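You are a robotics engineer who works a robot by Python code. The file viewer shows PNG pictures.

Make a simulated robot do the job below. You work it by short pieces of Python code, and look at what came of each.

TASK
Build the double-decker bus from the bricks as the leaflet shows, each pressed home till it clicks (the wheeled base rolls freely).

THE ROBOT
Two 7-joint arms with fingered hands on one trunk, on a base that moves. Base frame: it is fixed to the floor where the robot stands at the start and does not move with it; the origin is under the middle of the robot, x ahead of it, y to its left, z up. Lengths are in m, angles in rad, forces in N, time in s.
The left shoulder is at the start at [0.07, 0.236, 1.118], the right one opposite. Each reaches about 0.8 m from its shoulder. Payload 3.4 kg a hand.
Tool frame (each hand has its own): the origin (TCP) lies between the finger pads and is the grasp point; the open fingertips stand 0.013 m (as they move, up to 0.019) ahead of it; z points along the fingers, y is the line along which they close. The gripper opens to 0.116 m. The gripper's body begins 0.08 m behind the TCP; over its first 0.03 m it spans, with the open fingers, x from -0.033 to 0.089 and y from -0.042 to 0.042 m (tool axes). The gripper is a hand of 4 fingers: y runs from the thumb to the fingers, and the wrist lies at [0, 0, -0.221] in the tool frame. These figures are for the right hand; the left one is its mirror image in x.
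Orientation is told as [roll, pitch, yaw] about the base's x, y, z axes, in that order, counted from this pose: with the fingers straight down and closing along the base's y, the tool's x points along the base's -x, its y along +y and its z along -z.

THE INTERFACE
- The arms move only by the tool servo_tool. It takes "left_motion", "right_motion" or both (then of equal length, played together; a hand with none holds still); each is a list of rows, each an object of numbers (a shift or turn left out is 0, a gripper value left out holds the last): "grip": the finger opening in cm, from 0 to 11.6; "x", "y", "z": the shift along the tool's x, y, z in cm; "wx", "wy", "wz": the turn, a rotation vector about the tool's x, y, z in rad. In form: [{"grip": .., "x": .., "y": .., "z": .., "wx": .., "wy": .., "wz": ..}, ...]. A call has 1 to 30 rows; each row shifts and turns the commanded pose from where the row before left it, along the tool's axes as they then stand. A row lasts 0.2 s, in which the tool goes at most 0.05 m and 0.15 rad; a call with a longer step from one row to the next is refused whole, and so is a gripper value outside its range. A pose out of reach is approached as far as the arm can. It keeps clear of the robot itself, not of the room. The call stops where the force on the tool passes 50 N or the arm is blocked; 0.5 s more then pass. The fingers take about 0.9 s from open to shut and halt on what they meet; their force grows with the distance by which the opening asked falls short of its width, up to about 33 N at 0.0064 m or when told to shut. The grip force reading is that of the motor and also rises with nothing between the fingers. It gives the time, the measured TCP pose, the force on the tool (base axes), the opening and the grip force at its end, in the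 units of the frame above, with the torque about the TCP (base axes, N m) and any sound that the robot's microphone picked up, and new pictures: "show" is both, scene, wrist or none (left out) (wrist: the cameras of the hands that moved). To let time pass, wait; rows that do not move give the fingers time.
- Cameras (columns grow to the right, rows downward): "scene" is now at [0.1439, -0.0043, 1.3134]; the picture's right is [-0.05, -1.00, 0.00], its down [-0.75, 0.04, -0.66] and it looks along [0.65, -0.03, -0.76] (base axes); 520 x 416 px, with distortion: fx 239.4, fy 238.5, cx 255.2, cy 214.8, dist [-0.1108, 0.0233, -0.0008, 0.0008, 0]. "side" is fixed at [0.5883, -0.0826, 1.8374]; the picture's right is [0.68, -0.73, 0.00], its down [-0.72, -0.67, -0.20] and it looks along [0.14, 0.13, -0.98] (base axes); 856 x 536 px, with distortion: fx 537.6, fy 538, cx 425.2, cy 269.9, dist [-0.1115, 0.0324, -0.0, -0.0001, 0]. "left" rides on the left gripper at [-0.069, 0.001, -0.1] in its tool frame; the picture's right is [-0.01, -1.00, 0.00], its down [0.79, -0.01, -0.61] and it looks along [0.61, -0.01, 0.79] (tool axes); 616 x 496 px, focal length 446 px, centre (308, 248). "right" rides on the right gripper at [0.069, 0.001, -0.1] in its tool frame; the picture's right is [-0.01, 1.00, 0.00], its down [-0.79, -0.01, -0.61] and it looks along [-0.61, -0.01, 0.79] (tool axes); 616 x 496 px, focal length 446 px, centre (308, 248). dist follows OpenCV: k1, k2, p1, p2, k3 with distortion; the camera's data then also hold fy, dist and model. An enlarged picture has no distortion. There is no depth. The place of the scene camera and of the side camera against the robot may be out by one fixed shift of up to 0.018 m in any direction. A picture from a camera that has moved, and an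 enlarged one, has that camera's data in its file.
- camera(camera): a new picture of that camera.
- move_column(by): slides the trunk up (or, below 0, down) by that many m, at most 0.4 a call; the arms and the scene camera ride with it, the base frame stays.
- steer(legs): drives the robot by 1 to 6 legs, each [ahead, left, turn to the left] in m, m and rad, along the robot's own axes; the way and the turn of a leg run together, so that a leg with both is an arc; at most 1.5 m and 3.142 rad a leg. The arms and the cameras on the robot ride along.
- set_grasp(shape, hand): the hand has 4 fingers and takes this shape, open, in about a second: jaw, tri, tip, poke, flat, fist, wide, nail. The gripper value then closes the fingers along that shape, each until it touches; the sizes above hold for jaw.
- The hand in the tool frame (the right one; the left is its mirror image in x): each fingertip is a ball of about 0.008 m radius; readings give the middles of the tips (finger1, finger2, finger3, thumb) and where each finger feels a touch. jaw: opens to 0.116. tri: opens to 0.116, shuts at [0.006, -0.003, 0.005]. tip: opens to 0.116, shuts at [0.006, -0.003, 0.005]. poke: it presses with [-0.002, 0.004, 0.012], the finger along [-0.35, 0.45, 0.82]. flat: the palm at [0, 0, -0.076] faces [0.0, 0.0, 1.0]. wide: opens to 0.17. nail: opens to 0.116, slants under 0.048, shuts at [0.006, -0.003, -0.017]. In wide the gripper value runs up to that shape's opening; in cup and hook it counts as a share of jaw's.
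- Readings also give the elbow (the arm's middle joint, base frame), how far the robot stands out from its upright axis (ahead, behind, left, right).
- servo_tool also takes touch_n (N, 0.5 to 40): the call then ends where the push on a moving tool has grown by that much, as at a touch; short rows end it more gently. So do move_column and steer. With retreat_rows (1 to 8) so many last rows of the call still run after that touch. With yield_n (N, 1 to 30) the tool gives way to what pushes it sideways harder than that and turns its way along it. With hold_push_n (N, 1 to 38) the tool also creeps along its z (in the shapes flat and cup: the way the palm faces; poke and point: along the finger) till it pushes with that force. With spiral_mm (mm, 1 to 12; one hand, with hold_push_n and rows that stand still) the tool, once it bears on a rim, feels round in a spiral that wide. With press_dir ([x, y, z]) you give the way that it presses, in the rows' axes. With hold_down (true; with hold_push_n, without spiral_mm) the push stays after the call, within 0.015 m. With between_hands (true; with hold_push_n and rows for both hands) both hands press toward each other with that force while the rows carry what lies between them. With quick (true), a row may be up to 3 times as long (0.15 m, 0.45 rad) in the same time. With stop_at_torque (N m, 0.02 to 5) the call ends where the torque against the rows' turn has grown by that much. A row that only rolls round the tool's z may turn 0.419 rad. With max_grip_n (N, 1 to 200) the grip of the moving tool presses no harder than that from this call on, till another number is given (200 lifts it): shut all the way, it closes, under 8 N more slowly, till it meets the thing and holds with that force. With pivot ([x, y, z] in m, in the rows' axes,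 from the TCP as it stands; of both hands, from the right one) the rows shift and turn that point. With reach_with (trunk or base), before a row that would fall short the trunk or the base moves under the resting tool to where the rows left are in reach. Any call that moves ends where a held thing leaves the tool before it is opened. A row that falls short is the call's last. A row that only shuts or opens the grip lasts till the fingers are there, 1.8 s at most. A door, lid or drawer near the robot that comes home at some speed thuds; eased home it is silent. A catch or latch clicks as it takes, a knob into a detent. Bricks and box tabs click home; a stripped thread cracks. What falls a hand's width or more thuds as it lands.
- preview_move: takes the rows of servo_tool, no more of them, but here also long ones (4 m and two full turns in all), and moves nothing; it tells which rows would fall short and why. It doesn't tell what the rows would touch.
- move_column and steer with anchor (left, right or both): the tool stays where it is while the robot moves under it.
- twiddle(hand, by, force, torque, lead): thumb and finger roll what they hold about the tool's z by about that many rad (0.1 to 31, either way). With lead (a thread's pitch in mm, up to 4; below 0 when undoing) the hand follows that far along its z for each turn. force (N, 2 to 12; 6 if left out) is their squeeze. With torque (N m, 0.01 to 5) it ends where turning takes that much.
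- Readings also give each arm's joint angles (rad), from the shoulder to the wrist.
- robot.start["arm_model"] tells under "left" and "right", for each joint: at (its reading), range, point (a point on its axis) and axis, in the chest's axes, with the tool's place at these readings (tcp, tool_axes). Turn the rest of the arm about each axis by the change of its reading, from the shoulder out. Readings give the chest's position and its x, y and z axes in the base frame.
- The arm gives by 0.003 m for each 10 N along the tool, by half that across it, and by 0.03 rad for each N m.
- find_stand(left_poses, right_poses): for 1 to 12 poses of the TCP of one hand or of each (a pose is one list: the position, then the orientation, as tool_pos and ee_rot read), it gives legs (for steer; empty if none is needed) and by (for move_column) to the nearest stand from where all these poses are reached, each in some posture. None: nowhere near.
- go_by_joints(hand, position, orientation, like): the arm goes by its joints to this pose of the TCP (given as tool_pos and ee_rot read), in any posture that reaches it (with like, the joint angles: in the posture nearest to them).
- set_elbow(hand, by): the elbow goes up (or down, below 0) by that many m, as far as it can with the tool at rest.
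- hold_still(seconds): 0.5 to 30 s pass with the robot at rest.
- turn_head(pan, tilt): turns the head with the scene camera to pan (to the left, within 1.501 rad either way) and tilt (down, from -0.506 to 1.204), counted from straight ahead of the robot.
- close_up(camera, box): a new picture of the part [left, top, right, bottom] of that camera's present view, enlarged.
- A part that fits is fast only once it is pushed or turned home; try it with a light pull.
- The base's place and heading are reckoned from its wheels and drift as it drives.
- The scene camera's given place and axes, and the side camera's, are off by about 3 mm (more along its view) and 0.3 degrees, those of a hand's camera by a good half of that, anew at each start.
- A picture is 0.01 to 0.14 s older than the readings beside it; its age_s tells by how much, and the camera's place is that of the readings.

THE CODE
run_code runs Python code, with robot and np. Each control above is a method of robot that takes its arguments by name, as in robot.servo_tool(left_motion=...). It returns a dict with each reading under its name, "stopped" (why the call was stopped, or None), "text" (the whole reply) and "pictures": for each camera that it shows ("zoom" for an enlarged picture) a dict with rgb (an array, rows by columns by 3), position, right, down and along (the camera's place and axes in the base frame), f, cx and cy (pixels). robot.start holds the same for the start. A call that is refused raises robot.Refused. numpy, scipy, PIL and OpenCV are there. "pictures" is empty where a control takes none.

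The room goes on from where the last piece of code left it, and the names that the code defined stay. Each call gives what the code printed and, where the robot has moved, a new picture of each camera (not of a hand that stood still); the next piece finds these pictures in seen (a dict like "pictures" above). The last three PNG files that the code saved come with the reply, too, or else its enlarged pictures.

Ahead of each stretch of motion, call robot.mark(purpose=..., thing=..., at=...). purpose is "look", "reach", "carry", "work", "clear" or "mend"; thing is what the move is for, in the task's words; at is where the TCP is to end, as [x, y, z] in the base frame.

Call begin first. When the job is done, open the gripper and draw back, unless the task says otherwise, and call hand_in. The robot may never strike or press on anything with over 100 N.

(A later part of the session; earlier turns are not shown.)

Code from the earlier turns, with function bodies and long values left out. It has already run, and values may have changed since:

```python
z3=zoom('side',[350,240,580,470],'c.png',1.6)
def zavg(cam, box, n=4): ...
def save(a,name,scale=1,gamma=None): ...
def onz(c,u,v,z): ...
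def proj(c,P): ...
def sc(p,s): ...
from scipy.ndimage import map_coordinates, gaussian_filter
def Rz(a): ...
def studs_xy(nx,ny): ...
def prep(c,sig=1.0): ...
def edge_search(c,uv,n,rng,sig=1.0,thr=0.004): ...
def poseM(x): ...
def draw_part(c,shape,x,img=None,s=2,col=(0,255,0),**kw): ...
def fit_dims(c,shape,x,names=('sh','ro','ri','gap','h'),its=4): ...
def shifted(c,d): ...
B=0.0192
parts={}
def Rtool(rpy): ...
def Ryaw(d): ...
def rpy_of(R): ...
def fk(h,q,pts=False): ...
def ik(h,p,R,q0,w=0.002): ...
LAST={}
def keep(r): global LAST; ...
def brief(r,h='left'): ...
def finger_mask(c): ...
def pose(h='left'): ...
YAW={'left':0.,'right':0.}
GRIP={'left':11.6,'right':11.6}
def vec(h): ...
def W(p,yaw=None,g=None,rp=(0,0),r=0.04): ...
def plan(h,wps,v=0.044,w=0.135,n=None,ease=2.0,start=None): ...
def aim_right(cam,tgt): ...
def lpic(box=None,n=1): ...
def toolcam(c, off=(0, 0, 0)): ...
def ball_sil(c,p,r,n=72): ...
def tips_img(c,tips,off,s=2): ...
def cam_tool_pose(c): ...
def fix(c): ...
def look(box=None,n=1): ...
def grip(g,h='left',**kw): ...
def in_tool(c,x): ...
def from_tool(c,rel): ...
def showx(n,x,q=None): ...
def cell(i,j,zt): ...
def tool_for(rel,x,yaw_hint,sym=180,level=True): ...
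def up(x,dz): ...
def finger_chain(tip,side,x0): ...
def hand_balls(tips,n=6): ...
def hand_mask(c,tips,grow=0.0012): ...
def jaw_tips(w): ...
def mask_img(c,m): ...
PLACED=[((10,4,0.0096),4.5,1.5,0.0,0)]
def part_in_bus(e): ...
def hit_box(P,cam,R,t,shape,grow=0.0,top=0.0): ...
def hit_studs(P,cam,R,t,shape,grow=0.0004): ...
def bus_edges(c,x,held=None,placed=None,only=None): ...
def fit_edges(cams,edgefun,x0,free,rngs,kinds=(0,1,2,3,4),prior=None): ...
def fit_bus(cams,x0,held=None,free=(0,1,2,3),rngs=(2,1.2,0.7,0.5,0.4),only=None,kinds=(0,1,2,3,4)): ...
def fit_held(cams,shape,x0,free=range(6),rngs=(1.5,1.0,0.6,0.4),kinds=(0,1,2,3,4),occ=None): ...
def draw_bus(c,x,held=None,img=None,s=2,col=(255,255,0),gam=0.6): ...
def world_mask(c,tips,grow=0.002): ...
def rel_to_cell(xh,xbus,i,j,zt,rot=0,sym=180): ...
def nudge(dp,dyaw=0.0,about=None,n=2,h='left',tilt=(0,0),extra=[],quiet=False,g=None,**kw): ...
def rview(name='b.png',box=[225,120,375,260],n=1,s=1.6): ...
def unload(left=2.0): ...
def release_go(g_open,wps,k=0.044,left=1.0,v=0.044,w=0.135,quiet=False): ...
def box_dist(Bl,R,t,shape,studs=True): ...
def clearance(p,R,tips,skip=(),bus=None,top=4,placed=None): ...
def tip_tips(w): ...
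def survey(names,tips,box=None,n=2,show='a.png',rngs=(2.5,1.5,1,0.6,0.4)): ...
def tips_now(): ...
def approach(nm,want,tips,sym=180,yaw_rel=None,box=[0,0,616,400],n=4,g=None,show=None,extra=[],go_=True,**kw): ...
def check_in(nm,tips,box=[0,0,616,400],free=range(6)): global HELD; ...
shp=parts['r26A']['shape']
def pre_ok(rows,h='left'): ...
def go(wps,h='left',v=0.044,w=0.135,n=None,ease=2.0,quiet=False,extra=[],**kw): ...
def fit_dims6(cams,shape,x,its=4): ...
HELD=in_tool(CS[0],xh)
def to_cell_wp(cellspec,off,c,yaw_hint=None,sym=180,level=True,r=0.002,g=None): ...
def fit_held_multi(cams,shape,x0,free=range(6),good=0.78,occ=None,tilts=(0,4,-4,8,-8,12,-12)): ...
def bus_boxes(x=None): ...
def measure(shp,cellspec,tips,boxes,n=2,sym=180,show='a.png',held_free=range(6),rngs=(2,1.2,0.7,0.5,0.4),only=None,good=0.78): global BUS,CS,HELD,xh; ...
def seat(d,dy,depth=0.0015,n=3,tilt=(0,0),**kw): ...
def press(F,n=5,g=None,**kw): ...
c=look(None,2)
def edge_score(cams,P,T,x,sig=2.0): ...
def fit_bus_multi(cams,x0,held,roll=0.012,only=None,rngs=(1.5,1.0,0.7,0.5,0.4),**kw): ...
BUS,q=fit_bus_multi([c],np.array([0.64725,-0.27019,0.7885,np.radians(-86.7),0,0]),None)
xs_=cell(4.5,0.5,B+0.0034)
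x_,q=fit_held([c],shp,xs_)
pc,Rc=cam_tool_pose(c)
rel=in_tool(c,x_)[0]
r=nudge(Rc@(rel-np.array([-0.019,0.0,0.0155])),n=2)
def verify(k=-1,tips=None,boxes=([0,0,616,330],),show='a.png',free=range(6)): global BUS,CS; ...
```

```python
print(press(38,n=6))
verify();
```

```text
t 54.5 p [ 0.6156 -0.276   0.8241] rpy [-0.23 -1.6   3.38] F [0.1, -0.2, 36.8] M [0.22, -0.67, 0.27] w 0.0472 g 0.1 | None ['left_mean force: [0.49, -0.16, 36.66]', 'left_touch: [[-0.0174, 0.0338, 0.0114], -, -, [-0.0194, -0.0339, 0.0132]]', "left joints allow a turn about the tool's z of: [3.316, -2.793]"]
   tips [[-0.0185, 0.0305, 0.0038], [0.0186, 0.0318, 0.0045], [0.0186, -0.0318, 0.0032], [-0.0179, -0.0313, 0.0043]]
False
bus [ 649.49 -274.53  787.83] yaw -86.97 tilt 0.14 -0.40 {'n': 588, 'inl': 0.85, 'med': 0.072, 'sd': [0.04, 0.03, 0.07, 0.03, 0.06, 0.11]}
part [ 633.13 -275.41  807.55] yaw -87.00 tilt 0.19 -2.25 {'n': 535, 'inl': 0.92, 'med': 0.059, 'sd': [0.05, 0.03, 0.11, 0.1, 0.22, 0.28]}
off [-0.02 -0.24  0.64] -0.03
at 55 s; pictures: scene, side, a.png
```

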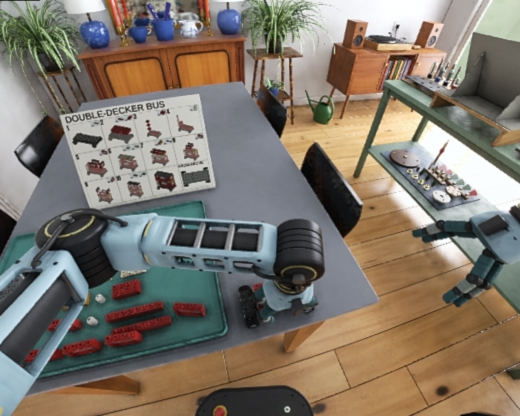

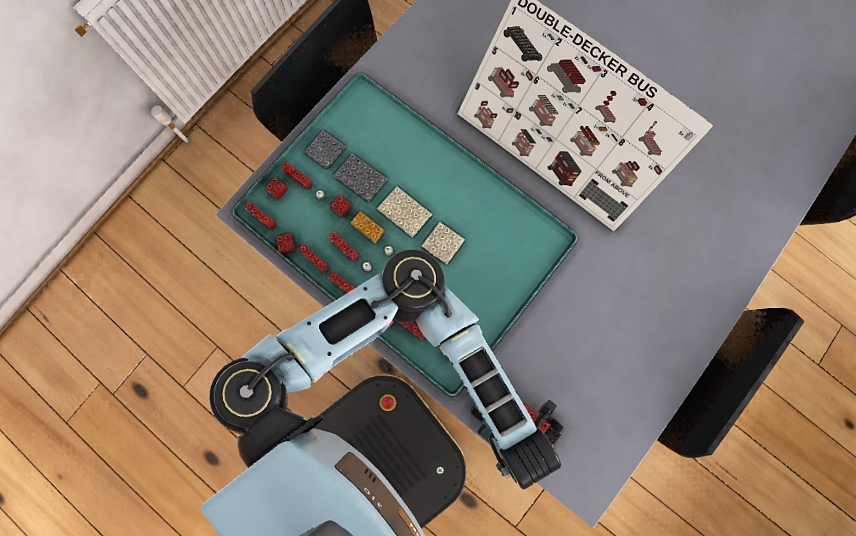

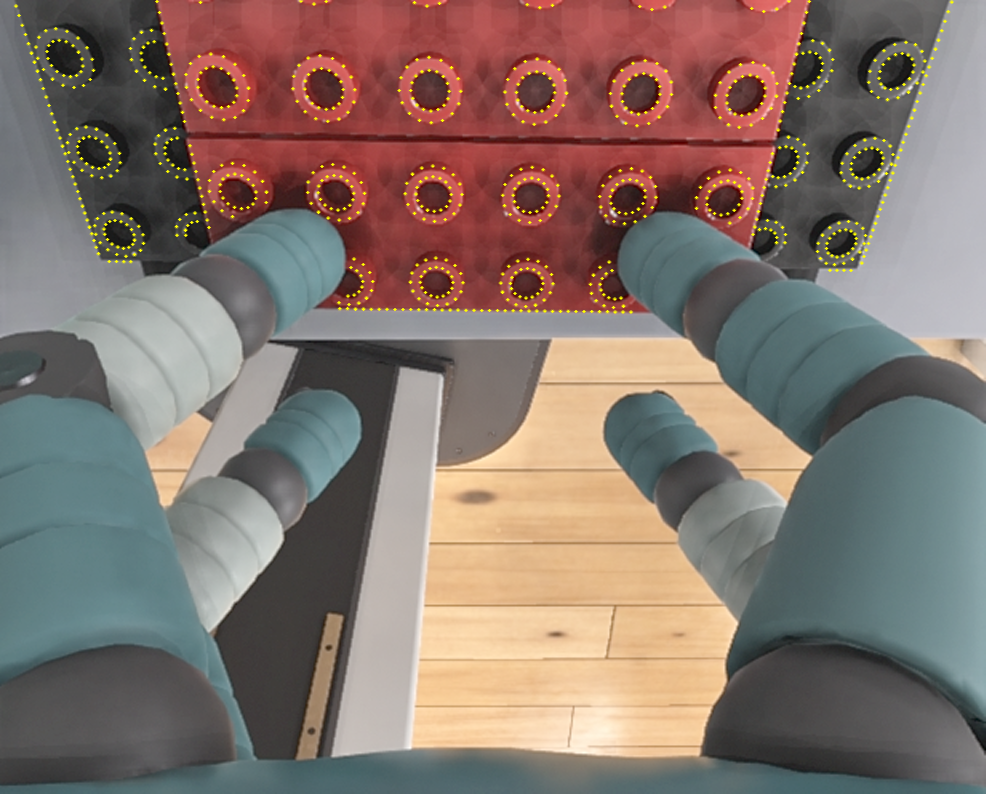

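```python
print(in_tool(CS[0],cell(4.5,0.5,B))[0]*1000)
r=nudge([0.0018,0,-0.0022],n=3,extra=[dict(z=0.0)]*2)
verify();
```

```text
[-18.38113774  -0.13721587  17.33431019]
t 55.8 p [ 0.6159 -0.2765  0.824 ] rpy [-0.17 -1.6   3.27] F [-3.4, -0.1, 42.8] M [0.26, -0.59, 0.14] w 0.0463 g 0.1 | None ['left_mean force: [-2.14, 0.14, 42.35]', 'left_touch: [[-0.0148, 0.0344, 0.0119], -, -, [-0.0164, -0.0334, 0.0131]]', "left joints allow a turn about the tool's z of: [3.316, -2.967]"]
bus [ 650.43 -274.73  788.74] yaw -86.94 tilt 0.18 -0.47 {'n': 582, 'inl': 0.83, 'med': 0.071, 'sd': [0.04, 0.03, 0.07, 0.03, 0.06, 0.11]}
part [ 634.31 -275.66  808.18] yaw -86.96 tilt 0.32 -1.56 {'n': 502, 'inl': 0.9, 'med': 0.065, 'sd': [0.06, 0.03, 0.12, 0.12, 0.23, 0.27]}
off [0.01 0.02 0.38] -0.03
at 56 s; pictures: scene, side, a.png
```

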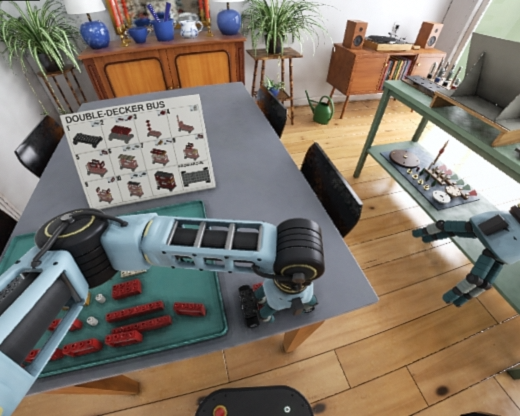

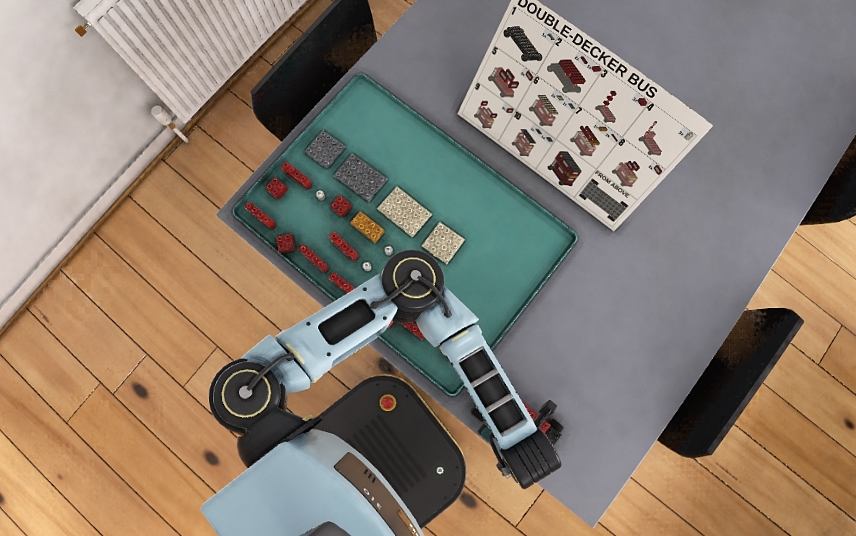

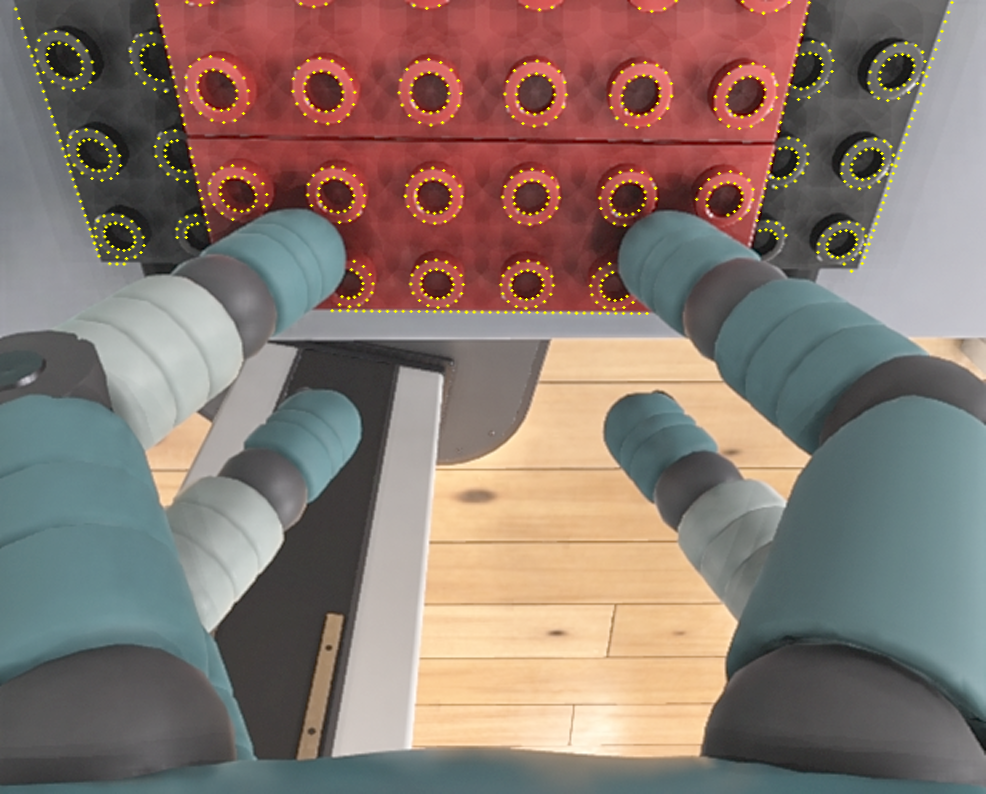

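```python
F=LAST['left_ft_force'][2]
rows=[dict(z=-F*0.044*0.6,x=0.1),dict(z=-F*0.044*0.4-0.2,x=0.05),dict(z=-0.3,x=-0.25),dict(x=-0.55,z=0.0),dict(z=0.1)]
r=keep(robot.servo_tool(left_motion=rows)); brief(r)
c=look(None,2); c['mask']=hand_mask(c,tips_now()); BUS,q=fit_bus_multi([c],BUS,None); showx('bus',BUS,q); print(in_tool(c,cell(4.5,1,B))[0]*1000)
verify(); rview();
```

```text
t 57.3 p [ 0.6244 -0.2749  0.8309] rpy [ 0.   -0.06  3.04] F [0.0, 0.1, -0.6] M [-0.01, -0.03, 0.01] w 0.0486 g 0.0 | None ["left joints allow a turn about the tool's z of: [3.316, -2.793]"]
bus [ 649.2  -265.55  787.57] yaw -86.72 tilt 0.00 0.00 {'n': 727, 'inl': 0.54, 'med': 0.101, 'sd': [0.05, 0.03, 0.11, 0.06]}
[-18.10175182   9.66716803  22.92298515]
bus [ 649.36 -265.49  787.39] yaw -86.75 tilt 0.14 -0.42 {'n': 473, 'inl': 0.55, 'med': 0.078, 'sd': [0.13, 0.07, 0.18, 0.07, 0.15, 0.27]}
part [ 633.32 -266.46  806.83] yaw -86.60 tilt 0.17 -1.62 {'n': 384, 'inl': 0.72, 'med': 0.079, 'sd': [0.17, 0.06, 0.3, 0.21, 0.42, 0.38]}
off [0.02 0.08 0.35] 0.15
at 57 s; pictures: scene, left, side, a.png, b.png
```

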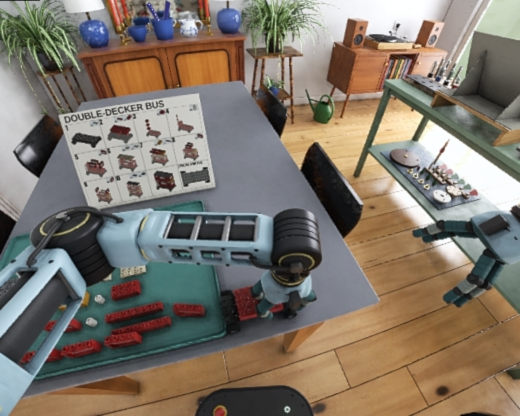

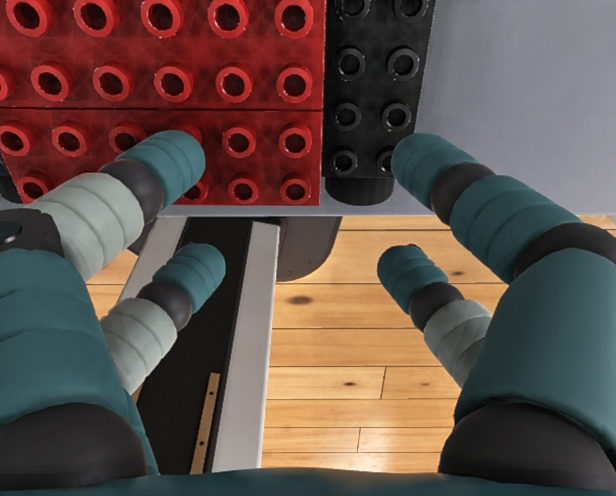

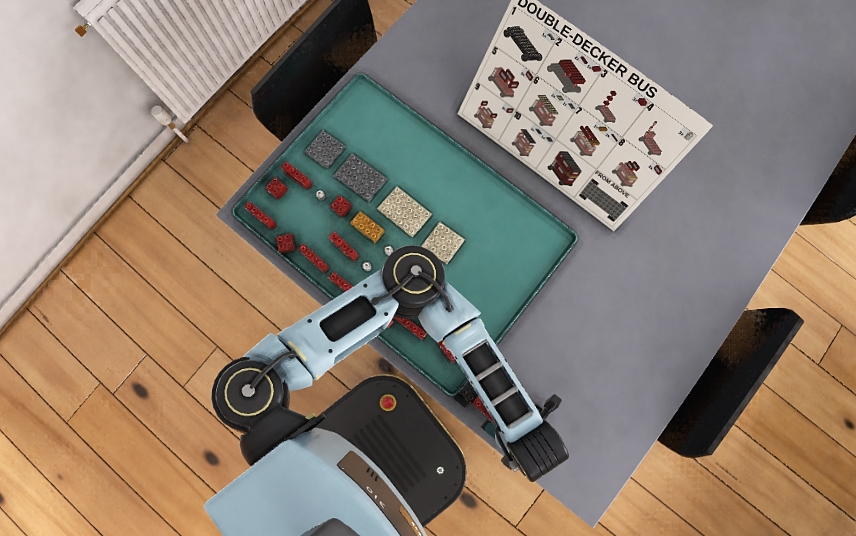

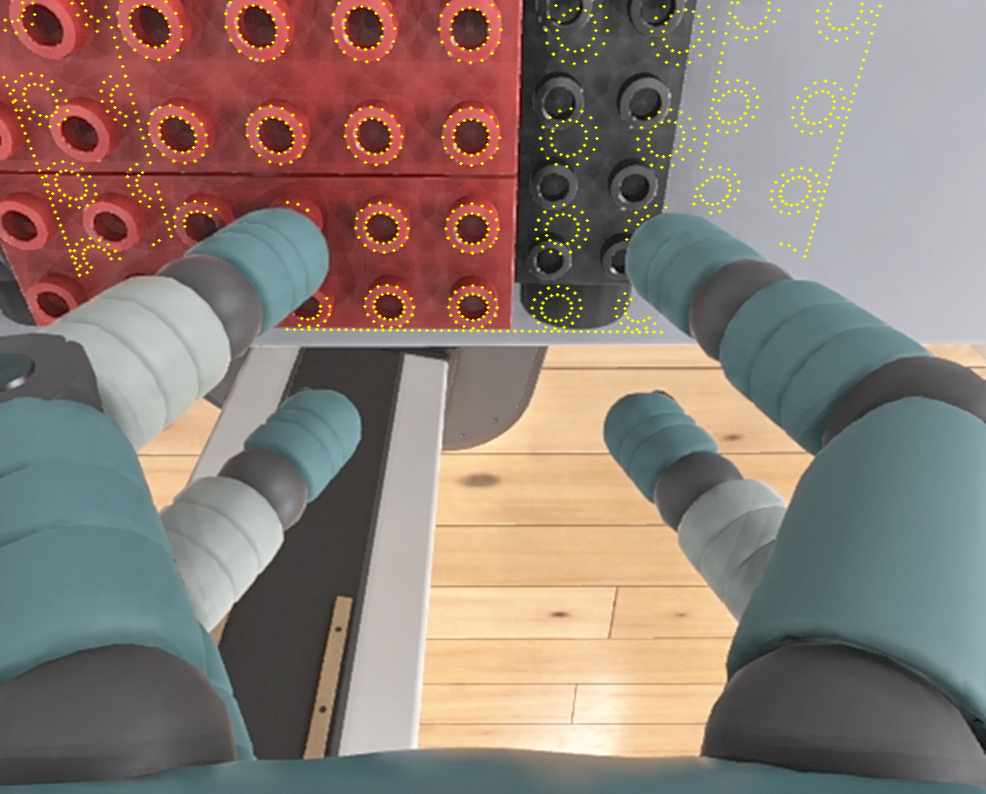

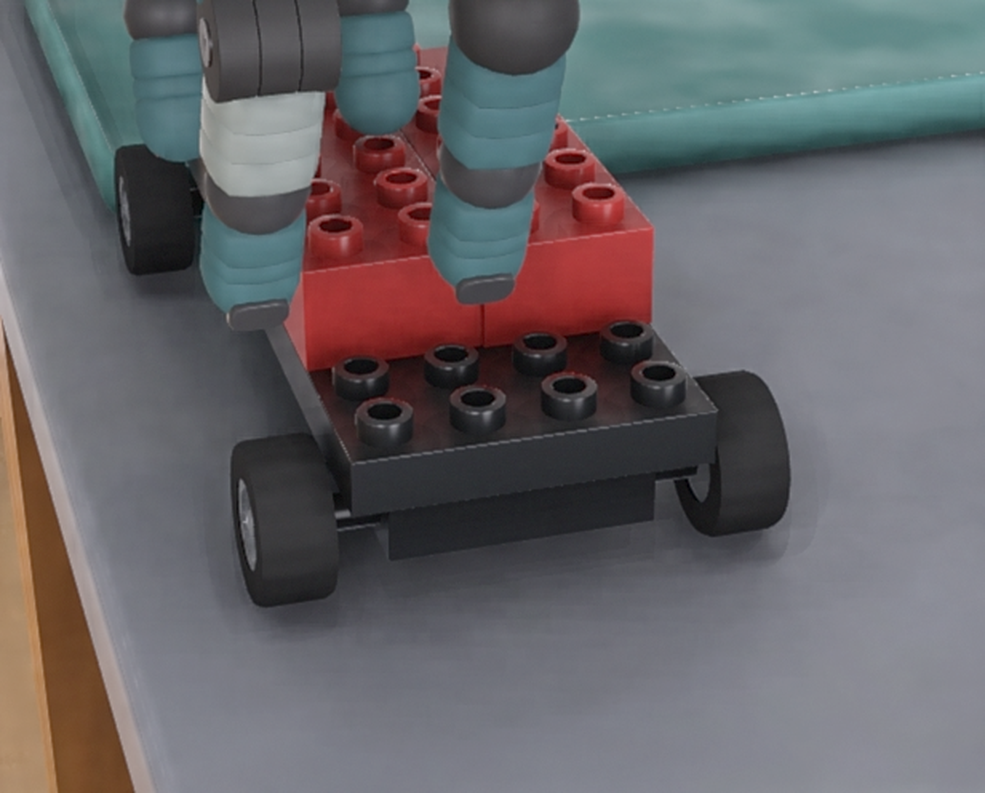

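```python
R_,_=poseM(BUS); y=BUS.copy(); y[:3]-=R_@[0.032,0,0]
BUS,q=fit_bus_multi([c],y,None); showx('bus',BUS,q); print(in_tool(c,cell(4.5,1,B))[0]*1000)
verify()
zs=zavg('scene',[190,265,300,350],2); save(zs,'c.png',2,0.6)
zt=zavg('side',[420,200,600,420],2); 
print(proj(zt,np.array([onz(z3,*sc((640,570),1.6),0.77)])))
save(zt,'b.png',1.3,0.7)
```

```text
bus [ 647.38 -233.6   787.6 ] yaw -86.58 tilt 0.00 0.00 {'n': 821, 'inl': 0.79, 'med': 0.099, 'sd': [0.04, 0.03, 0.09, 0.04]}
[-18.07793288  41.64205421  22.89838698]
bus [ 647.53 -233.54  787.52] yaw -86.70 tilt 0.23 -0.37 {'n': 565, 'inl': 0.89, 'med': 0.064, 'sd': [0.08, 0.04, 0.11, 0.06, 0.11, 0.17]}
part [ 631.44 -234.51  806.84] yaw -86.78 tilt 0.28 -1.32 {'n': 389, 'inl': 0.88, 'med': 0.067, 'sd': [0.12, 0.07, 0.19, 0.15, 0.29, 0.4]}
off [-0.03  0.01  0.23] -0.08
[[289.31038931 471.51819177]]
at 57 s; pictures: a.png, c.png, b.png
```

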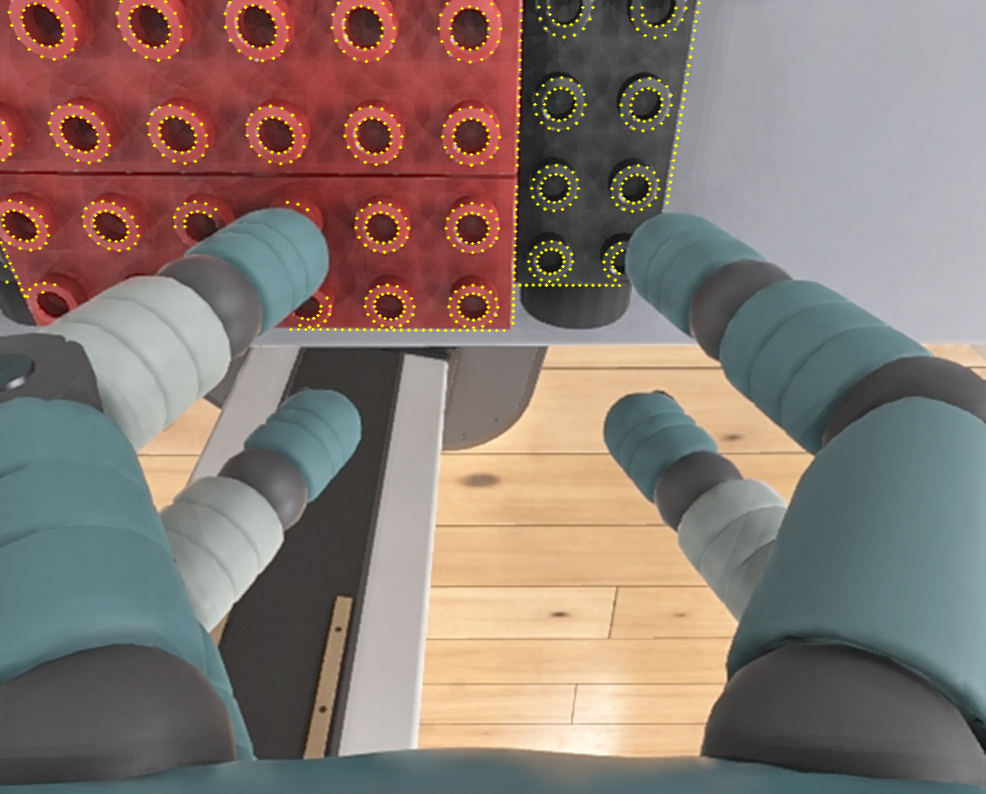

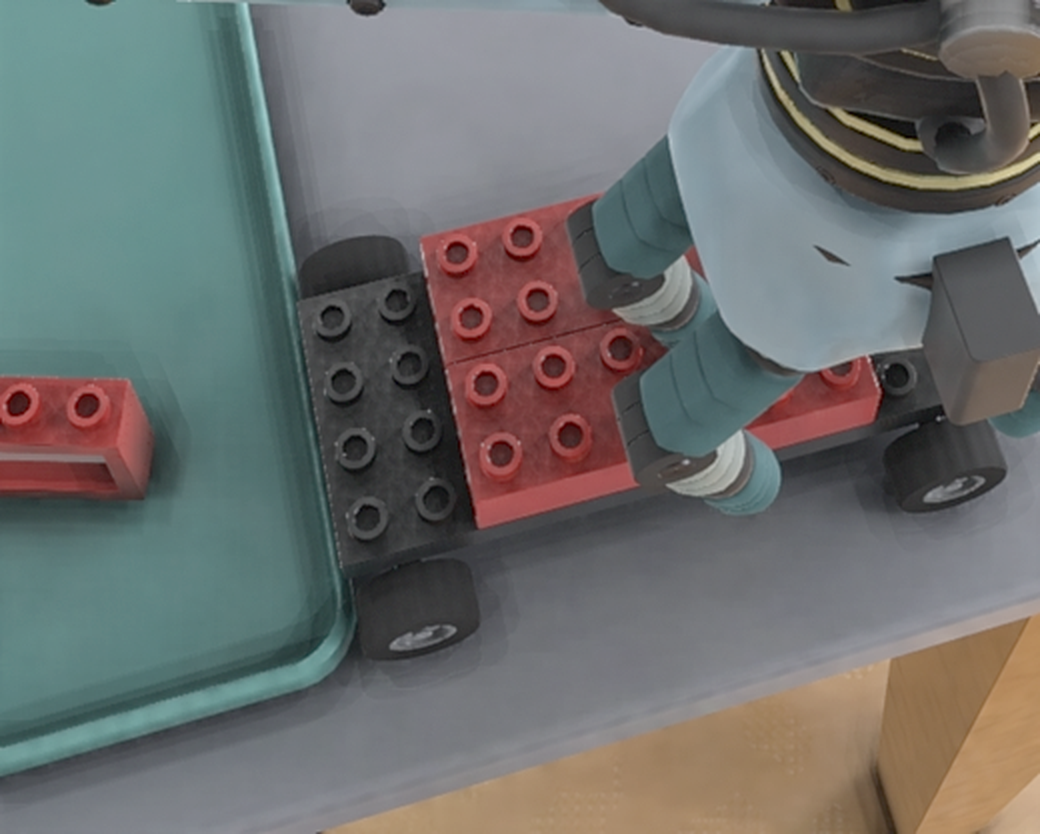

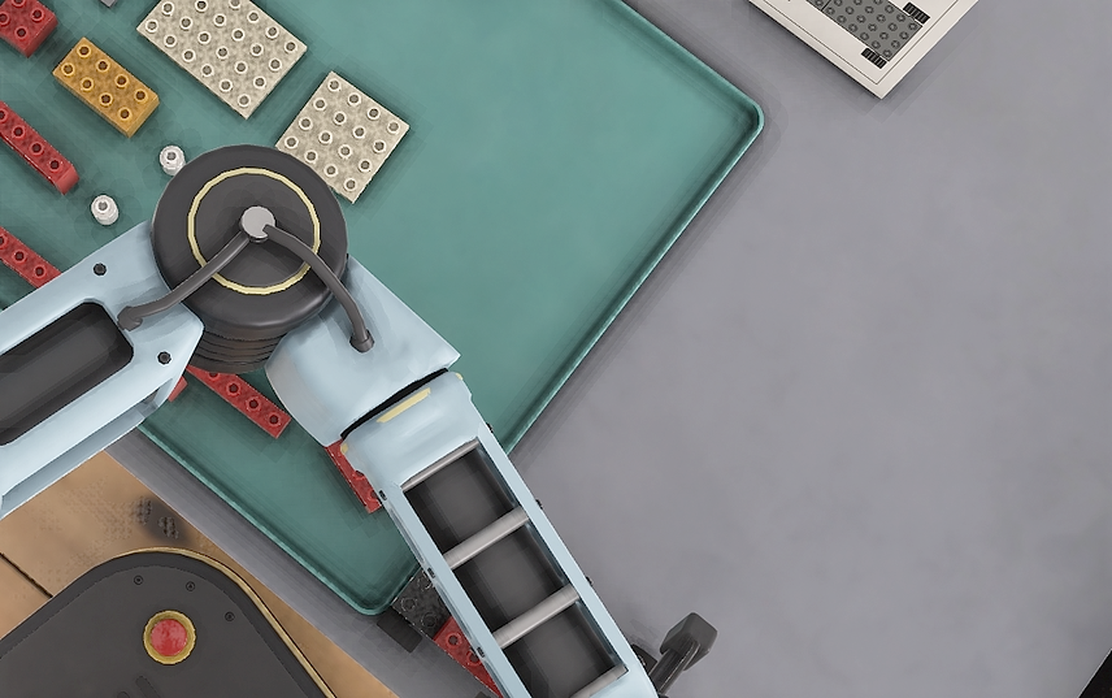

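```python
pc,Rc=cam_tool_pose(CS[0]); rel=in_tool(CS[0],cell(4.5,1,B))[0]
dv=Rc@(rel-np.array([-0.0185,0.0,0.0185])); p0,_=pose()
r=go([W(p0+[dv[0],dv[1],0],r=0.004),W(p0+dv)],v=0.02)
print(press(33,n=6))
verify();
```

```text
t 58.6 p [ 0.6209 -0.2336  0.8273] rpy [-0.11 -0.17  3.04] F [0.0, 0.1, 1.7] M [0.03, -0.02, -0.02] w 0.0476 g 0.2 | None ['left_touch: [[-0.0198, 0.0355, 0.0122], -, -, [-0.0201, -0.0341, 0.0111]]', "left joints allow a turn about the tool's z of: [3.316, -2.793]"]
   err mm [-0.74 -0.25  0.8 ] rows 5
t 60.4 p [ 0.6213 -0.2331  0.8252] rpy [-0.34 -1.49  3.09] F [0.6, 0.1, 34.3] M [0.03, -0.69, -0.01] w 0.047 g 0.1 | None ['left_mean force: [0.11, 0.03, 25.13]', 'left_touch: [[-0.0194, 0.0316, 0.0103], -, -, [-0.0196, -0.0335, 0.0106]]', "left joints allow a turn about the tool's z of: [3.316, -2.793]", 'heard: click']
   tips [[-0.0187, 0.0285, 0.005], [0.0186, 0.0318, 0.0045], [0.0186, -0.0318, 0.0032], [-0.0183, -0.0315, 0.0041]]
True
bus [ 647.45 -233.63  787.31] yaw -86.77 tilt 0.36 -0.52 {'n': 723, 'inl': 0.89, 'med': 0.067, 'sd': [0.05, 0.03, 0.07, 0.03, 0.06, 0.12]}
part [ 631.7  -234.63  806.65] yaw -86.80 tilt 0.36 -0.51 {'n': 397, 'inl': 0.91, 'med': 0.047, 'sd': [0.09, 0.03, 0.16, 0.14, 0.26, 0.25]}
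off [0.   0.4  0.28] -0.03
at 61 s; pictures: scene, left, side, a.png
```

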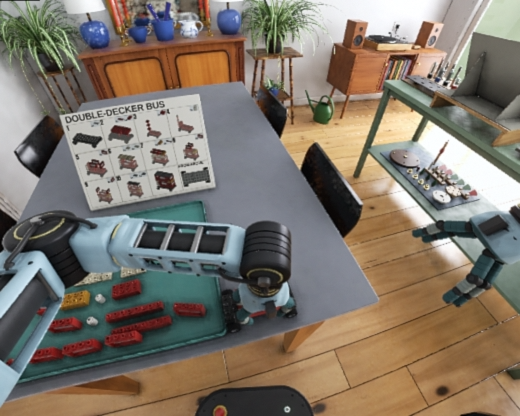

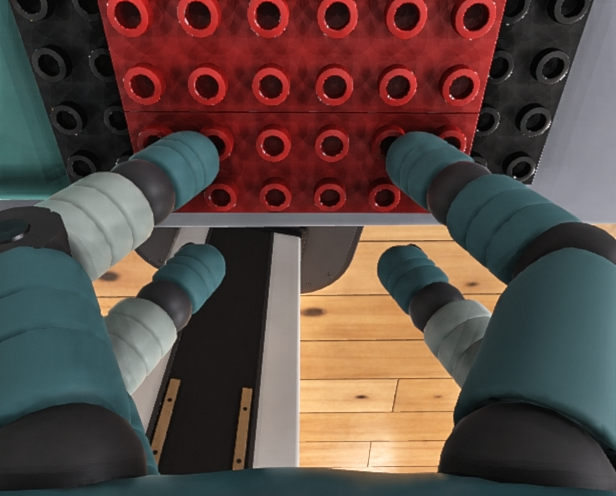

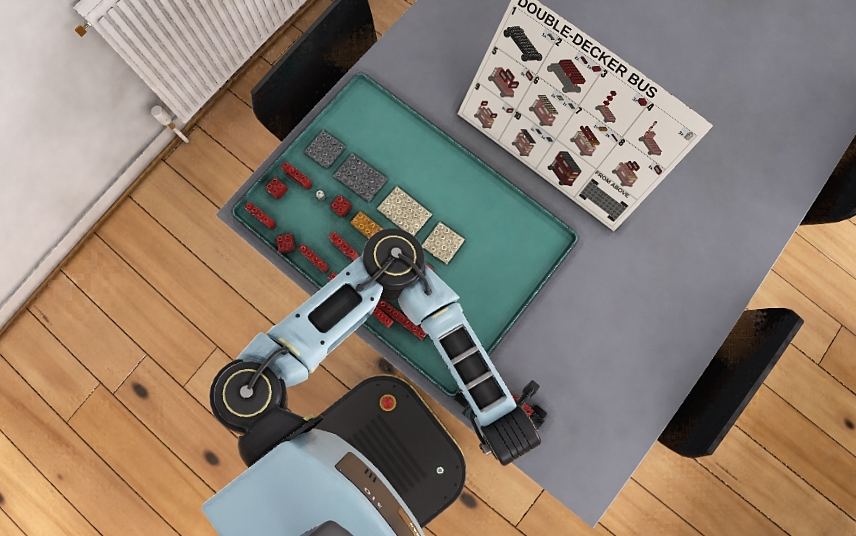

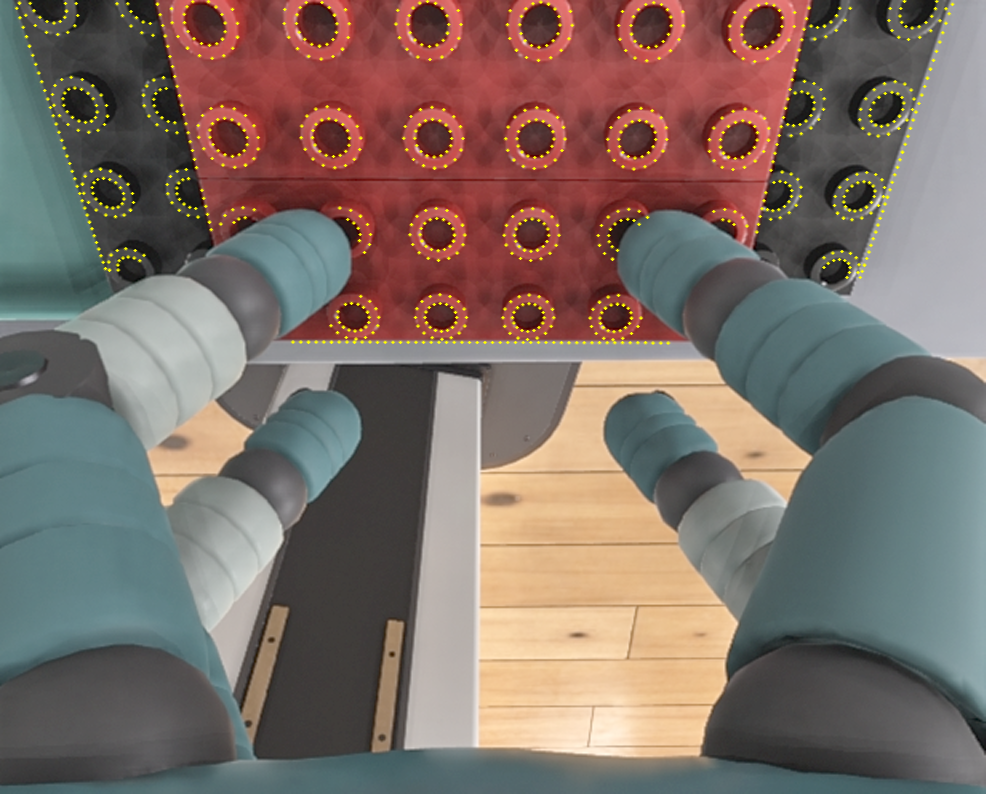

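```python
del parts['r26A']
def lift_off(k=0.044,extra=0.35,n=5):
    F=LAST['left_ft_force'][2]; dz=max(0,F*k)
    fr=np.array([0.35,0.3,0.2,0.1,0.05]); rows=[dict(z=float(-dz*f)) for f in fr]+[dict(z=-0.08),dict(z=-0.12),dict(z=-(extra-0.2))]
    return rows,extra/100
def run_rows(pre,wps,dz0=0.0,v=0.044,w=0.135,g0=None):
    st=vec('left'); st[2]+=dz0
    if g0 is not None: st[6]=g0
    rows,X=plan('left',wps,v,w,start=st); pre_ok(rows)
    allr=pre+rows
    if len(allr)>30:
        keep(robot.servo_tool(left_motion=pre)); r=keep(robot.servo_tool(left_motion=rows))
    else: r=keep(robot.servo_tool(left_motion=allr))
    YAW['left']=np.degrees(X[-1,5]);GRIP['left']=X[-1,6]; err=np.array(r['left_tool_pos'])-X[-1,:3]
    brief(r); print('   err mm',(err*1000).round(2),'rows',len(allr))
    if np.linalg.norm(err)>0.012: raise RuntimeError('fell short')
    return r
def grasp_pose(nm,want,yaw_rel,hint,sym=180):
    x=parts[nm]['x']; yw=hint+(np.degrees(x[3])+yaw_rel-hint+sym/2)%sym-sym/2
    return x[:3]-Ryaw(yw)@np.array(want),yw
def pinch_tips(w): y=w/2+0.008; return [[-0.019,y,0.005],[0.019,y,0.005],[0.019,-y,0.005],[-0.019,-y,0.005]]
pg,yw=grasp_pose('r24',[-0.019,0,0.0015],90,5); print(pg,yw,clearance(pg,Ryaw(yw),pinch_tips(0.072)),clearance(pg,Ryaw(yw),pinch_tips(0.04),skip=['r24']))
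robot.mark(purpose='reach',thing='red 2x4 brick',at=[float(v) for v in pg])
pre,dz=lift_off(); p0,_=pose()
r=run_rows(pre,[W(p0+[0,0,0.035],r=0.015),W([pg[0],pg[1]-0.02,0.85],yw,7.2,r=0.02),W(pg+[0,0,0.04])],dz0=dz+0.002)
x=approach('r24',[-0.019,0.0005,0.0015],tips_now(),yaw_rel=90,go_=False)
```

```text
[0.72013479 0.07524585 0.7817    ] 6.963151860924768 [(3.3, 'cB', 0), (4.0, 'r24', 3), (7.3, 'l8A', 1), (22.9, 'cC', 1)] [(7.6, 'l8A', 1), (14.2, 'cB', 0), (31.9, 'cC', 1), (34.2, 't44', 3)]
t 65.7 p [0.7188 0.0755 0.8189] rpy [0.34 1.32 6.99] F [1.0, 0.4, -0.2] M [-0.04, 0.05, 0.03] w 0.07 g 0.0 | None ["left joints allow a turn about the tool's z of: [2.443, -3.316]"]
   err mm [-1.33  0.25 -2.8 ] rows 19
r24 [738.4  76.4 780. ] d [-0.6 -1.2 -0.2] -82.9 {'n': 576, 'inl': 0.88, 'med': 0.07, 'sd': [0.06, 0.03, 0.16, 0.07]}
move [  0.6  -0.4 -37.6] dyaw 0.15 clear [(1.8, 'r24', 0), (5.7, 'cB', 0), (6.4, 'l8A', 1), (23.7, 'cC', 1)]
at 66 s; pictures: scene, left, side, a.png
```

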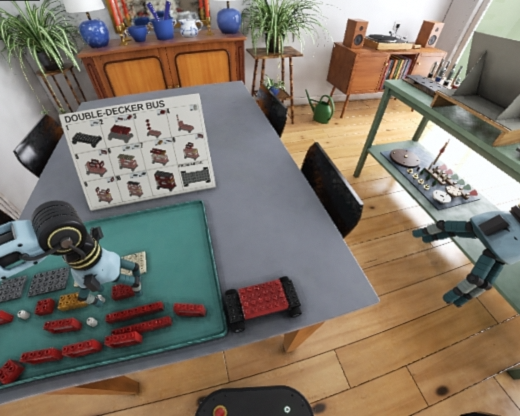

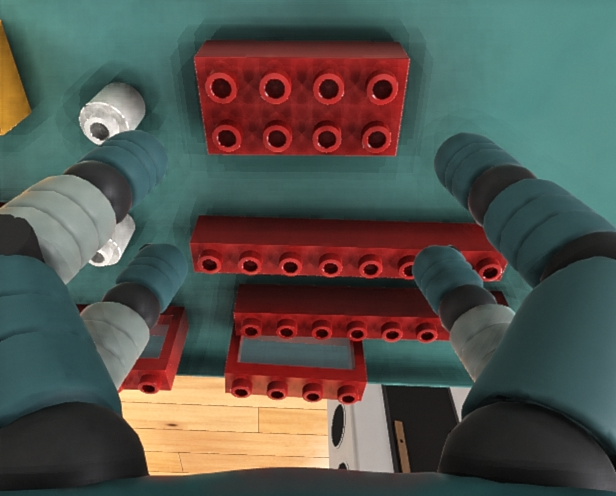

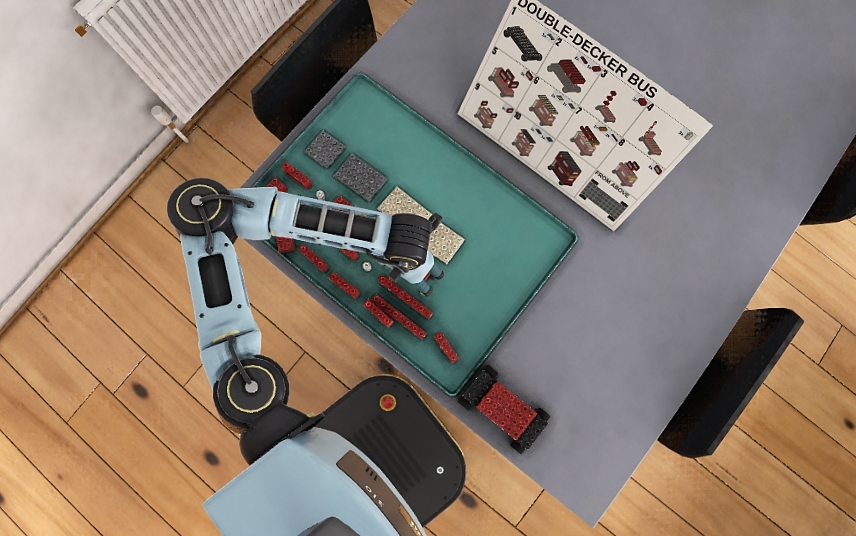

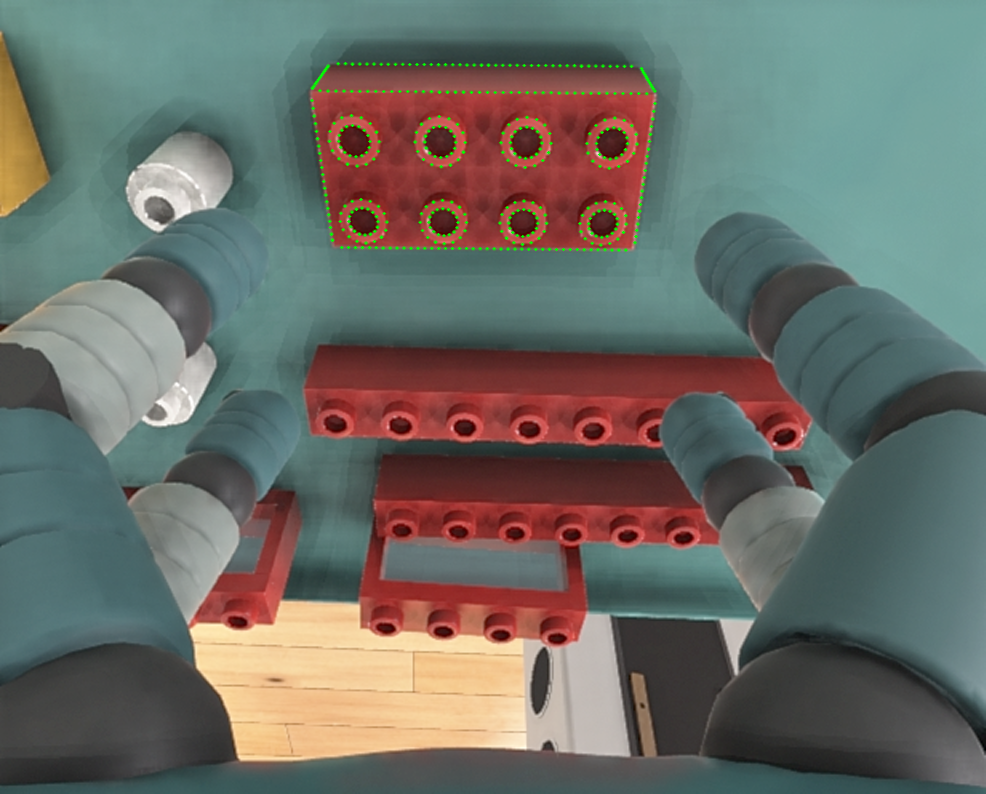

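```python
x=approach('r24',[-0.019,-0.0003,0.0015],tips_now(),yaw_rel=90)
r=grip(5.7)
x=check_in('r24',tips_now())
```

```text
r24 [738.4  76.4 780. ] d [-0.  0. -0.] -82.9 {'n': 576, 'inl': 0.88, 'med': 0.067, 'sd': [0.06, 0.03, 0.16, 0.07]}
move [  0.5   0.4 -37.6] dyaw 0.15 clear [(2.6, 'r24', 0), (5.0, 'cB', 0), (6.4, 'l8A', 1), (23.0, 'cC', 1)]
t 67.0 p [0.7208 0.0755 0.7807] rpy [0.11 0.52 6.93] F [0.8, -0.7, 0.2] M [-0.01, -0.02, 0.01] w 0.07 g 0.1 | None ["left joints allow a turn about the tool's z of: [2.443, -3.316]"]
t 68.4 p [0.7185 0.0761 0.7849] rpy [0.06 0.29 6.99] F [-0.8, 0.1, 9.1] M [-0.02, -0.21, 0.01] w 0.0457 g 2.7 | None ['left_mean force: [-0.19, -0.36, 1.98]', 'left_touch: [[-0.019, 0.0322, 0.004], -, -, [-0.0183, -0.031, 0.0043]]', "left joints allow a turn about the tool's z of: [2.443, -3.316]"]
   tips [[-0.0191, 0.0353, 0.0047], [0.0193, 0.02, 0.0033], [0.0193, -0.0203, 0.0025], [-0.0186, -0.0335, 0.0056]]
r24 [737.89  78.47 779.32] yaw -82.89 tilt 0.09 0.20 {'n': 500, 'inl': 0.92, 'med': 0.059, 'sd': [0.06, 0.03, 0.13, 0.13, 0.27, 0.18]}
in hand [-19.21   0.6    2.94]
at 68 s; pictures: scene, left, side, a.png
```

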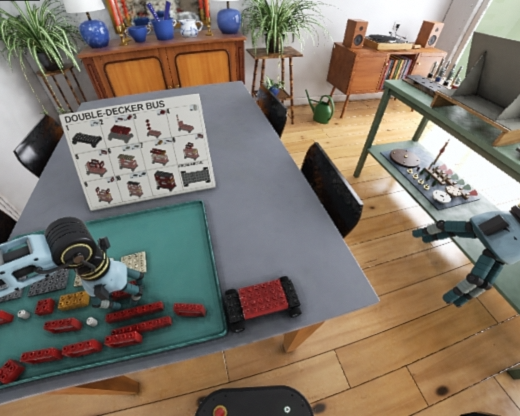

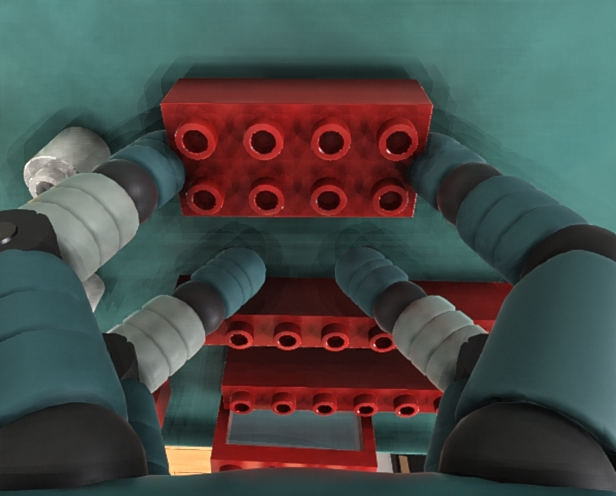

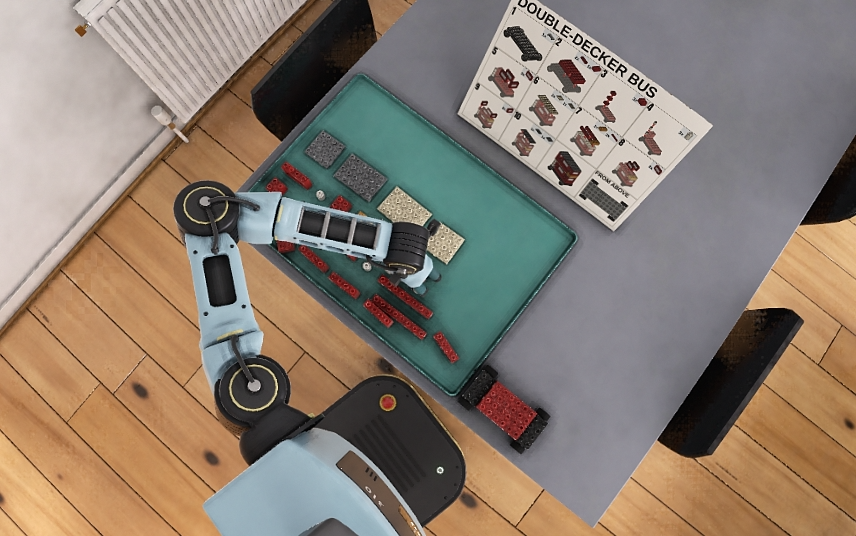

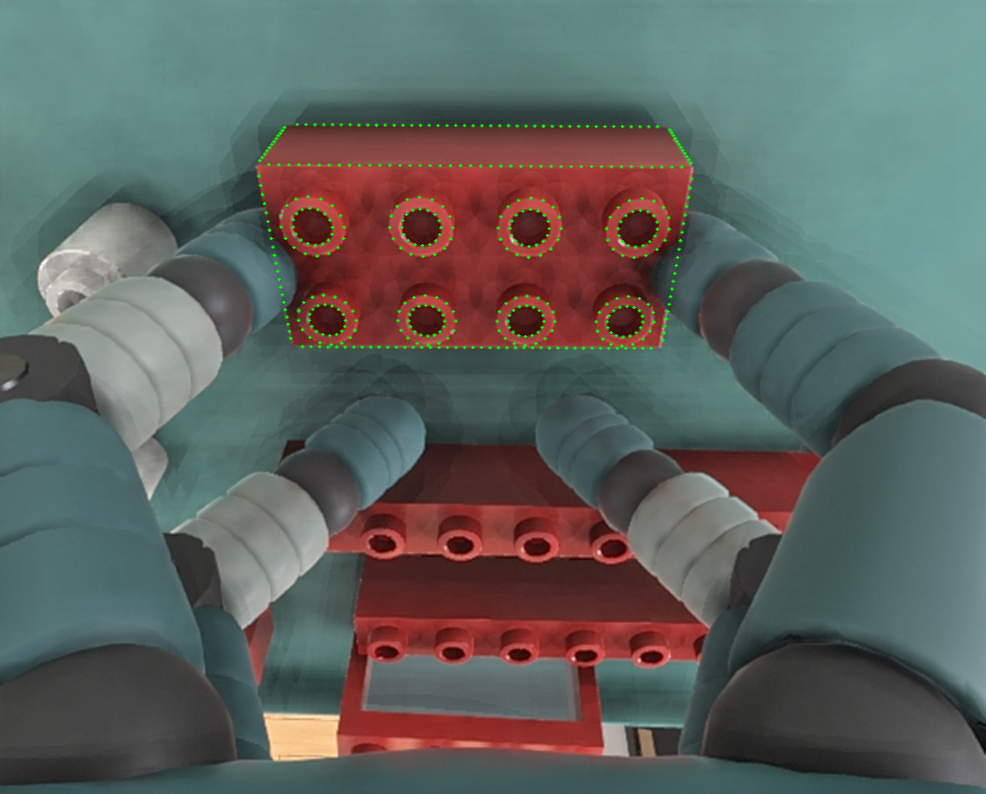

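```python
def hover_wps(cellspec,off,yaw_hint,ztravel,sym=180,via=None,level=False,above=0.03):
    i,j,zt=cellspec[:3]; rot=cellspec[3] if len(cellspec)>3 else 0
    x=cell(i,j,zt); x[3]+=np.pi/2*rot; x[:3]+=poseM(BUS)[0]@np.array(off)
    pt,e,_=tool_for(HELD,x,yaw_hint,sym,level); p0,_=pose()
    zt_=max(ztravel,pt[2]+above)
    wps=[W([p0[0],p0[1],max(p0[2]+0.03,0.855)],r=0.02)]
    if via is not None: wps.append(W(via,(YAW['left']+e[2])/2,r=0.1))
    return wps+[W([pt[0],pt[1],zt_],e[2],rp=e[:2],r=0.014),W(pt,e[2],rp=e[:2])]
nm='r24'; shp=parts[nm]['shape']; CELL=(8.5,1.5,B,1)
wps=hover_wps(CELL,[0.006,0,0.010],93,0.86); print(wps[-1])
robot.mark(purpose='carry',thing='red 2x4 brick',at=[float(v) for v in wps[-1]['p']])
r=go(wps)
BOXM=[[90,0,330,230],[280,0,520,230]]
d,dy=measure(shp,CELL,tips_now(),BOXM)
rview();
```

```text
{'p': array([ 0.65309274, -0.32271227,  0.81951837]), 'yaw': np.float64(93.16575840133896), 'g': None, 'rp': array([0., 0.]), 'r': 0.04}
t 72.9 p [ 0.6558 -0.3228  0.8158] rpy [ 0.   -0.23 93.33] F [-0.6, -0.3, 0.4] M [0.01, 0.0, -0.01] w 0.0478 g 0.9 | None ['left_touch: [[-0.0189, 0.033, 0.0043], -, -, [-0.0194, -0.0303, 0.0054]]', "left joints allow a turn about the tool's z of: [4.712, -1.571]"]
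   err mm [ 2.71 -0.09 -3.72] rows 16
held [ 653.81 -305.53  812.6 ] yaw 3.48 tilt 13.79 0.34 {'n': 666, 'inl': 0.98, 'med': 0.04, 'sd': [0.02, 0.06, 0.11, 0.12, 0.16, 0.18]}
bus  [ 649.08 -232.79  788.1 ] yaw -86.82 tilt 0.00 0.00 {'n': 255, 'inl': 0.99, 'med': 0.049, 'sd': [0.09, 0.06, 0.25, 0.1]}
off along/across/up [8.9  0.69 5.3 ] yaw 0.3 in hand [-17.69   1.43   3.56]
at 73 s; pictures: scene, left, side, a.png, b.png
```

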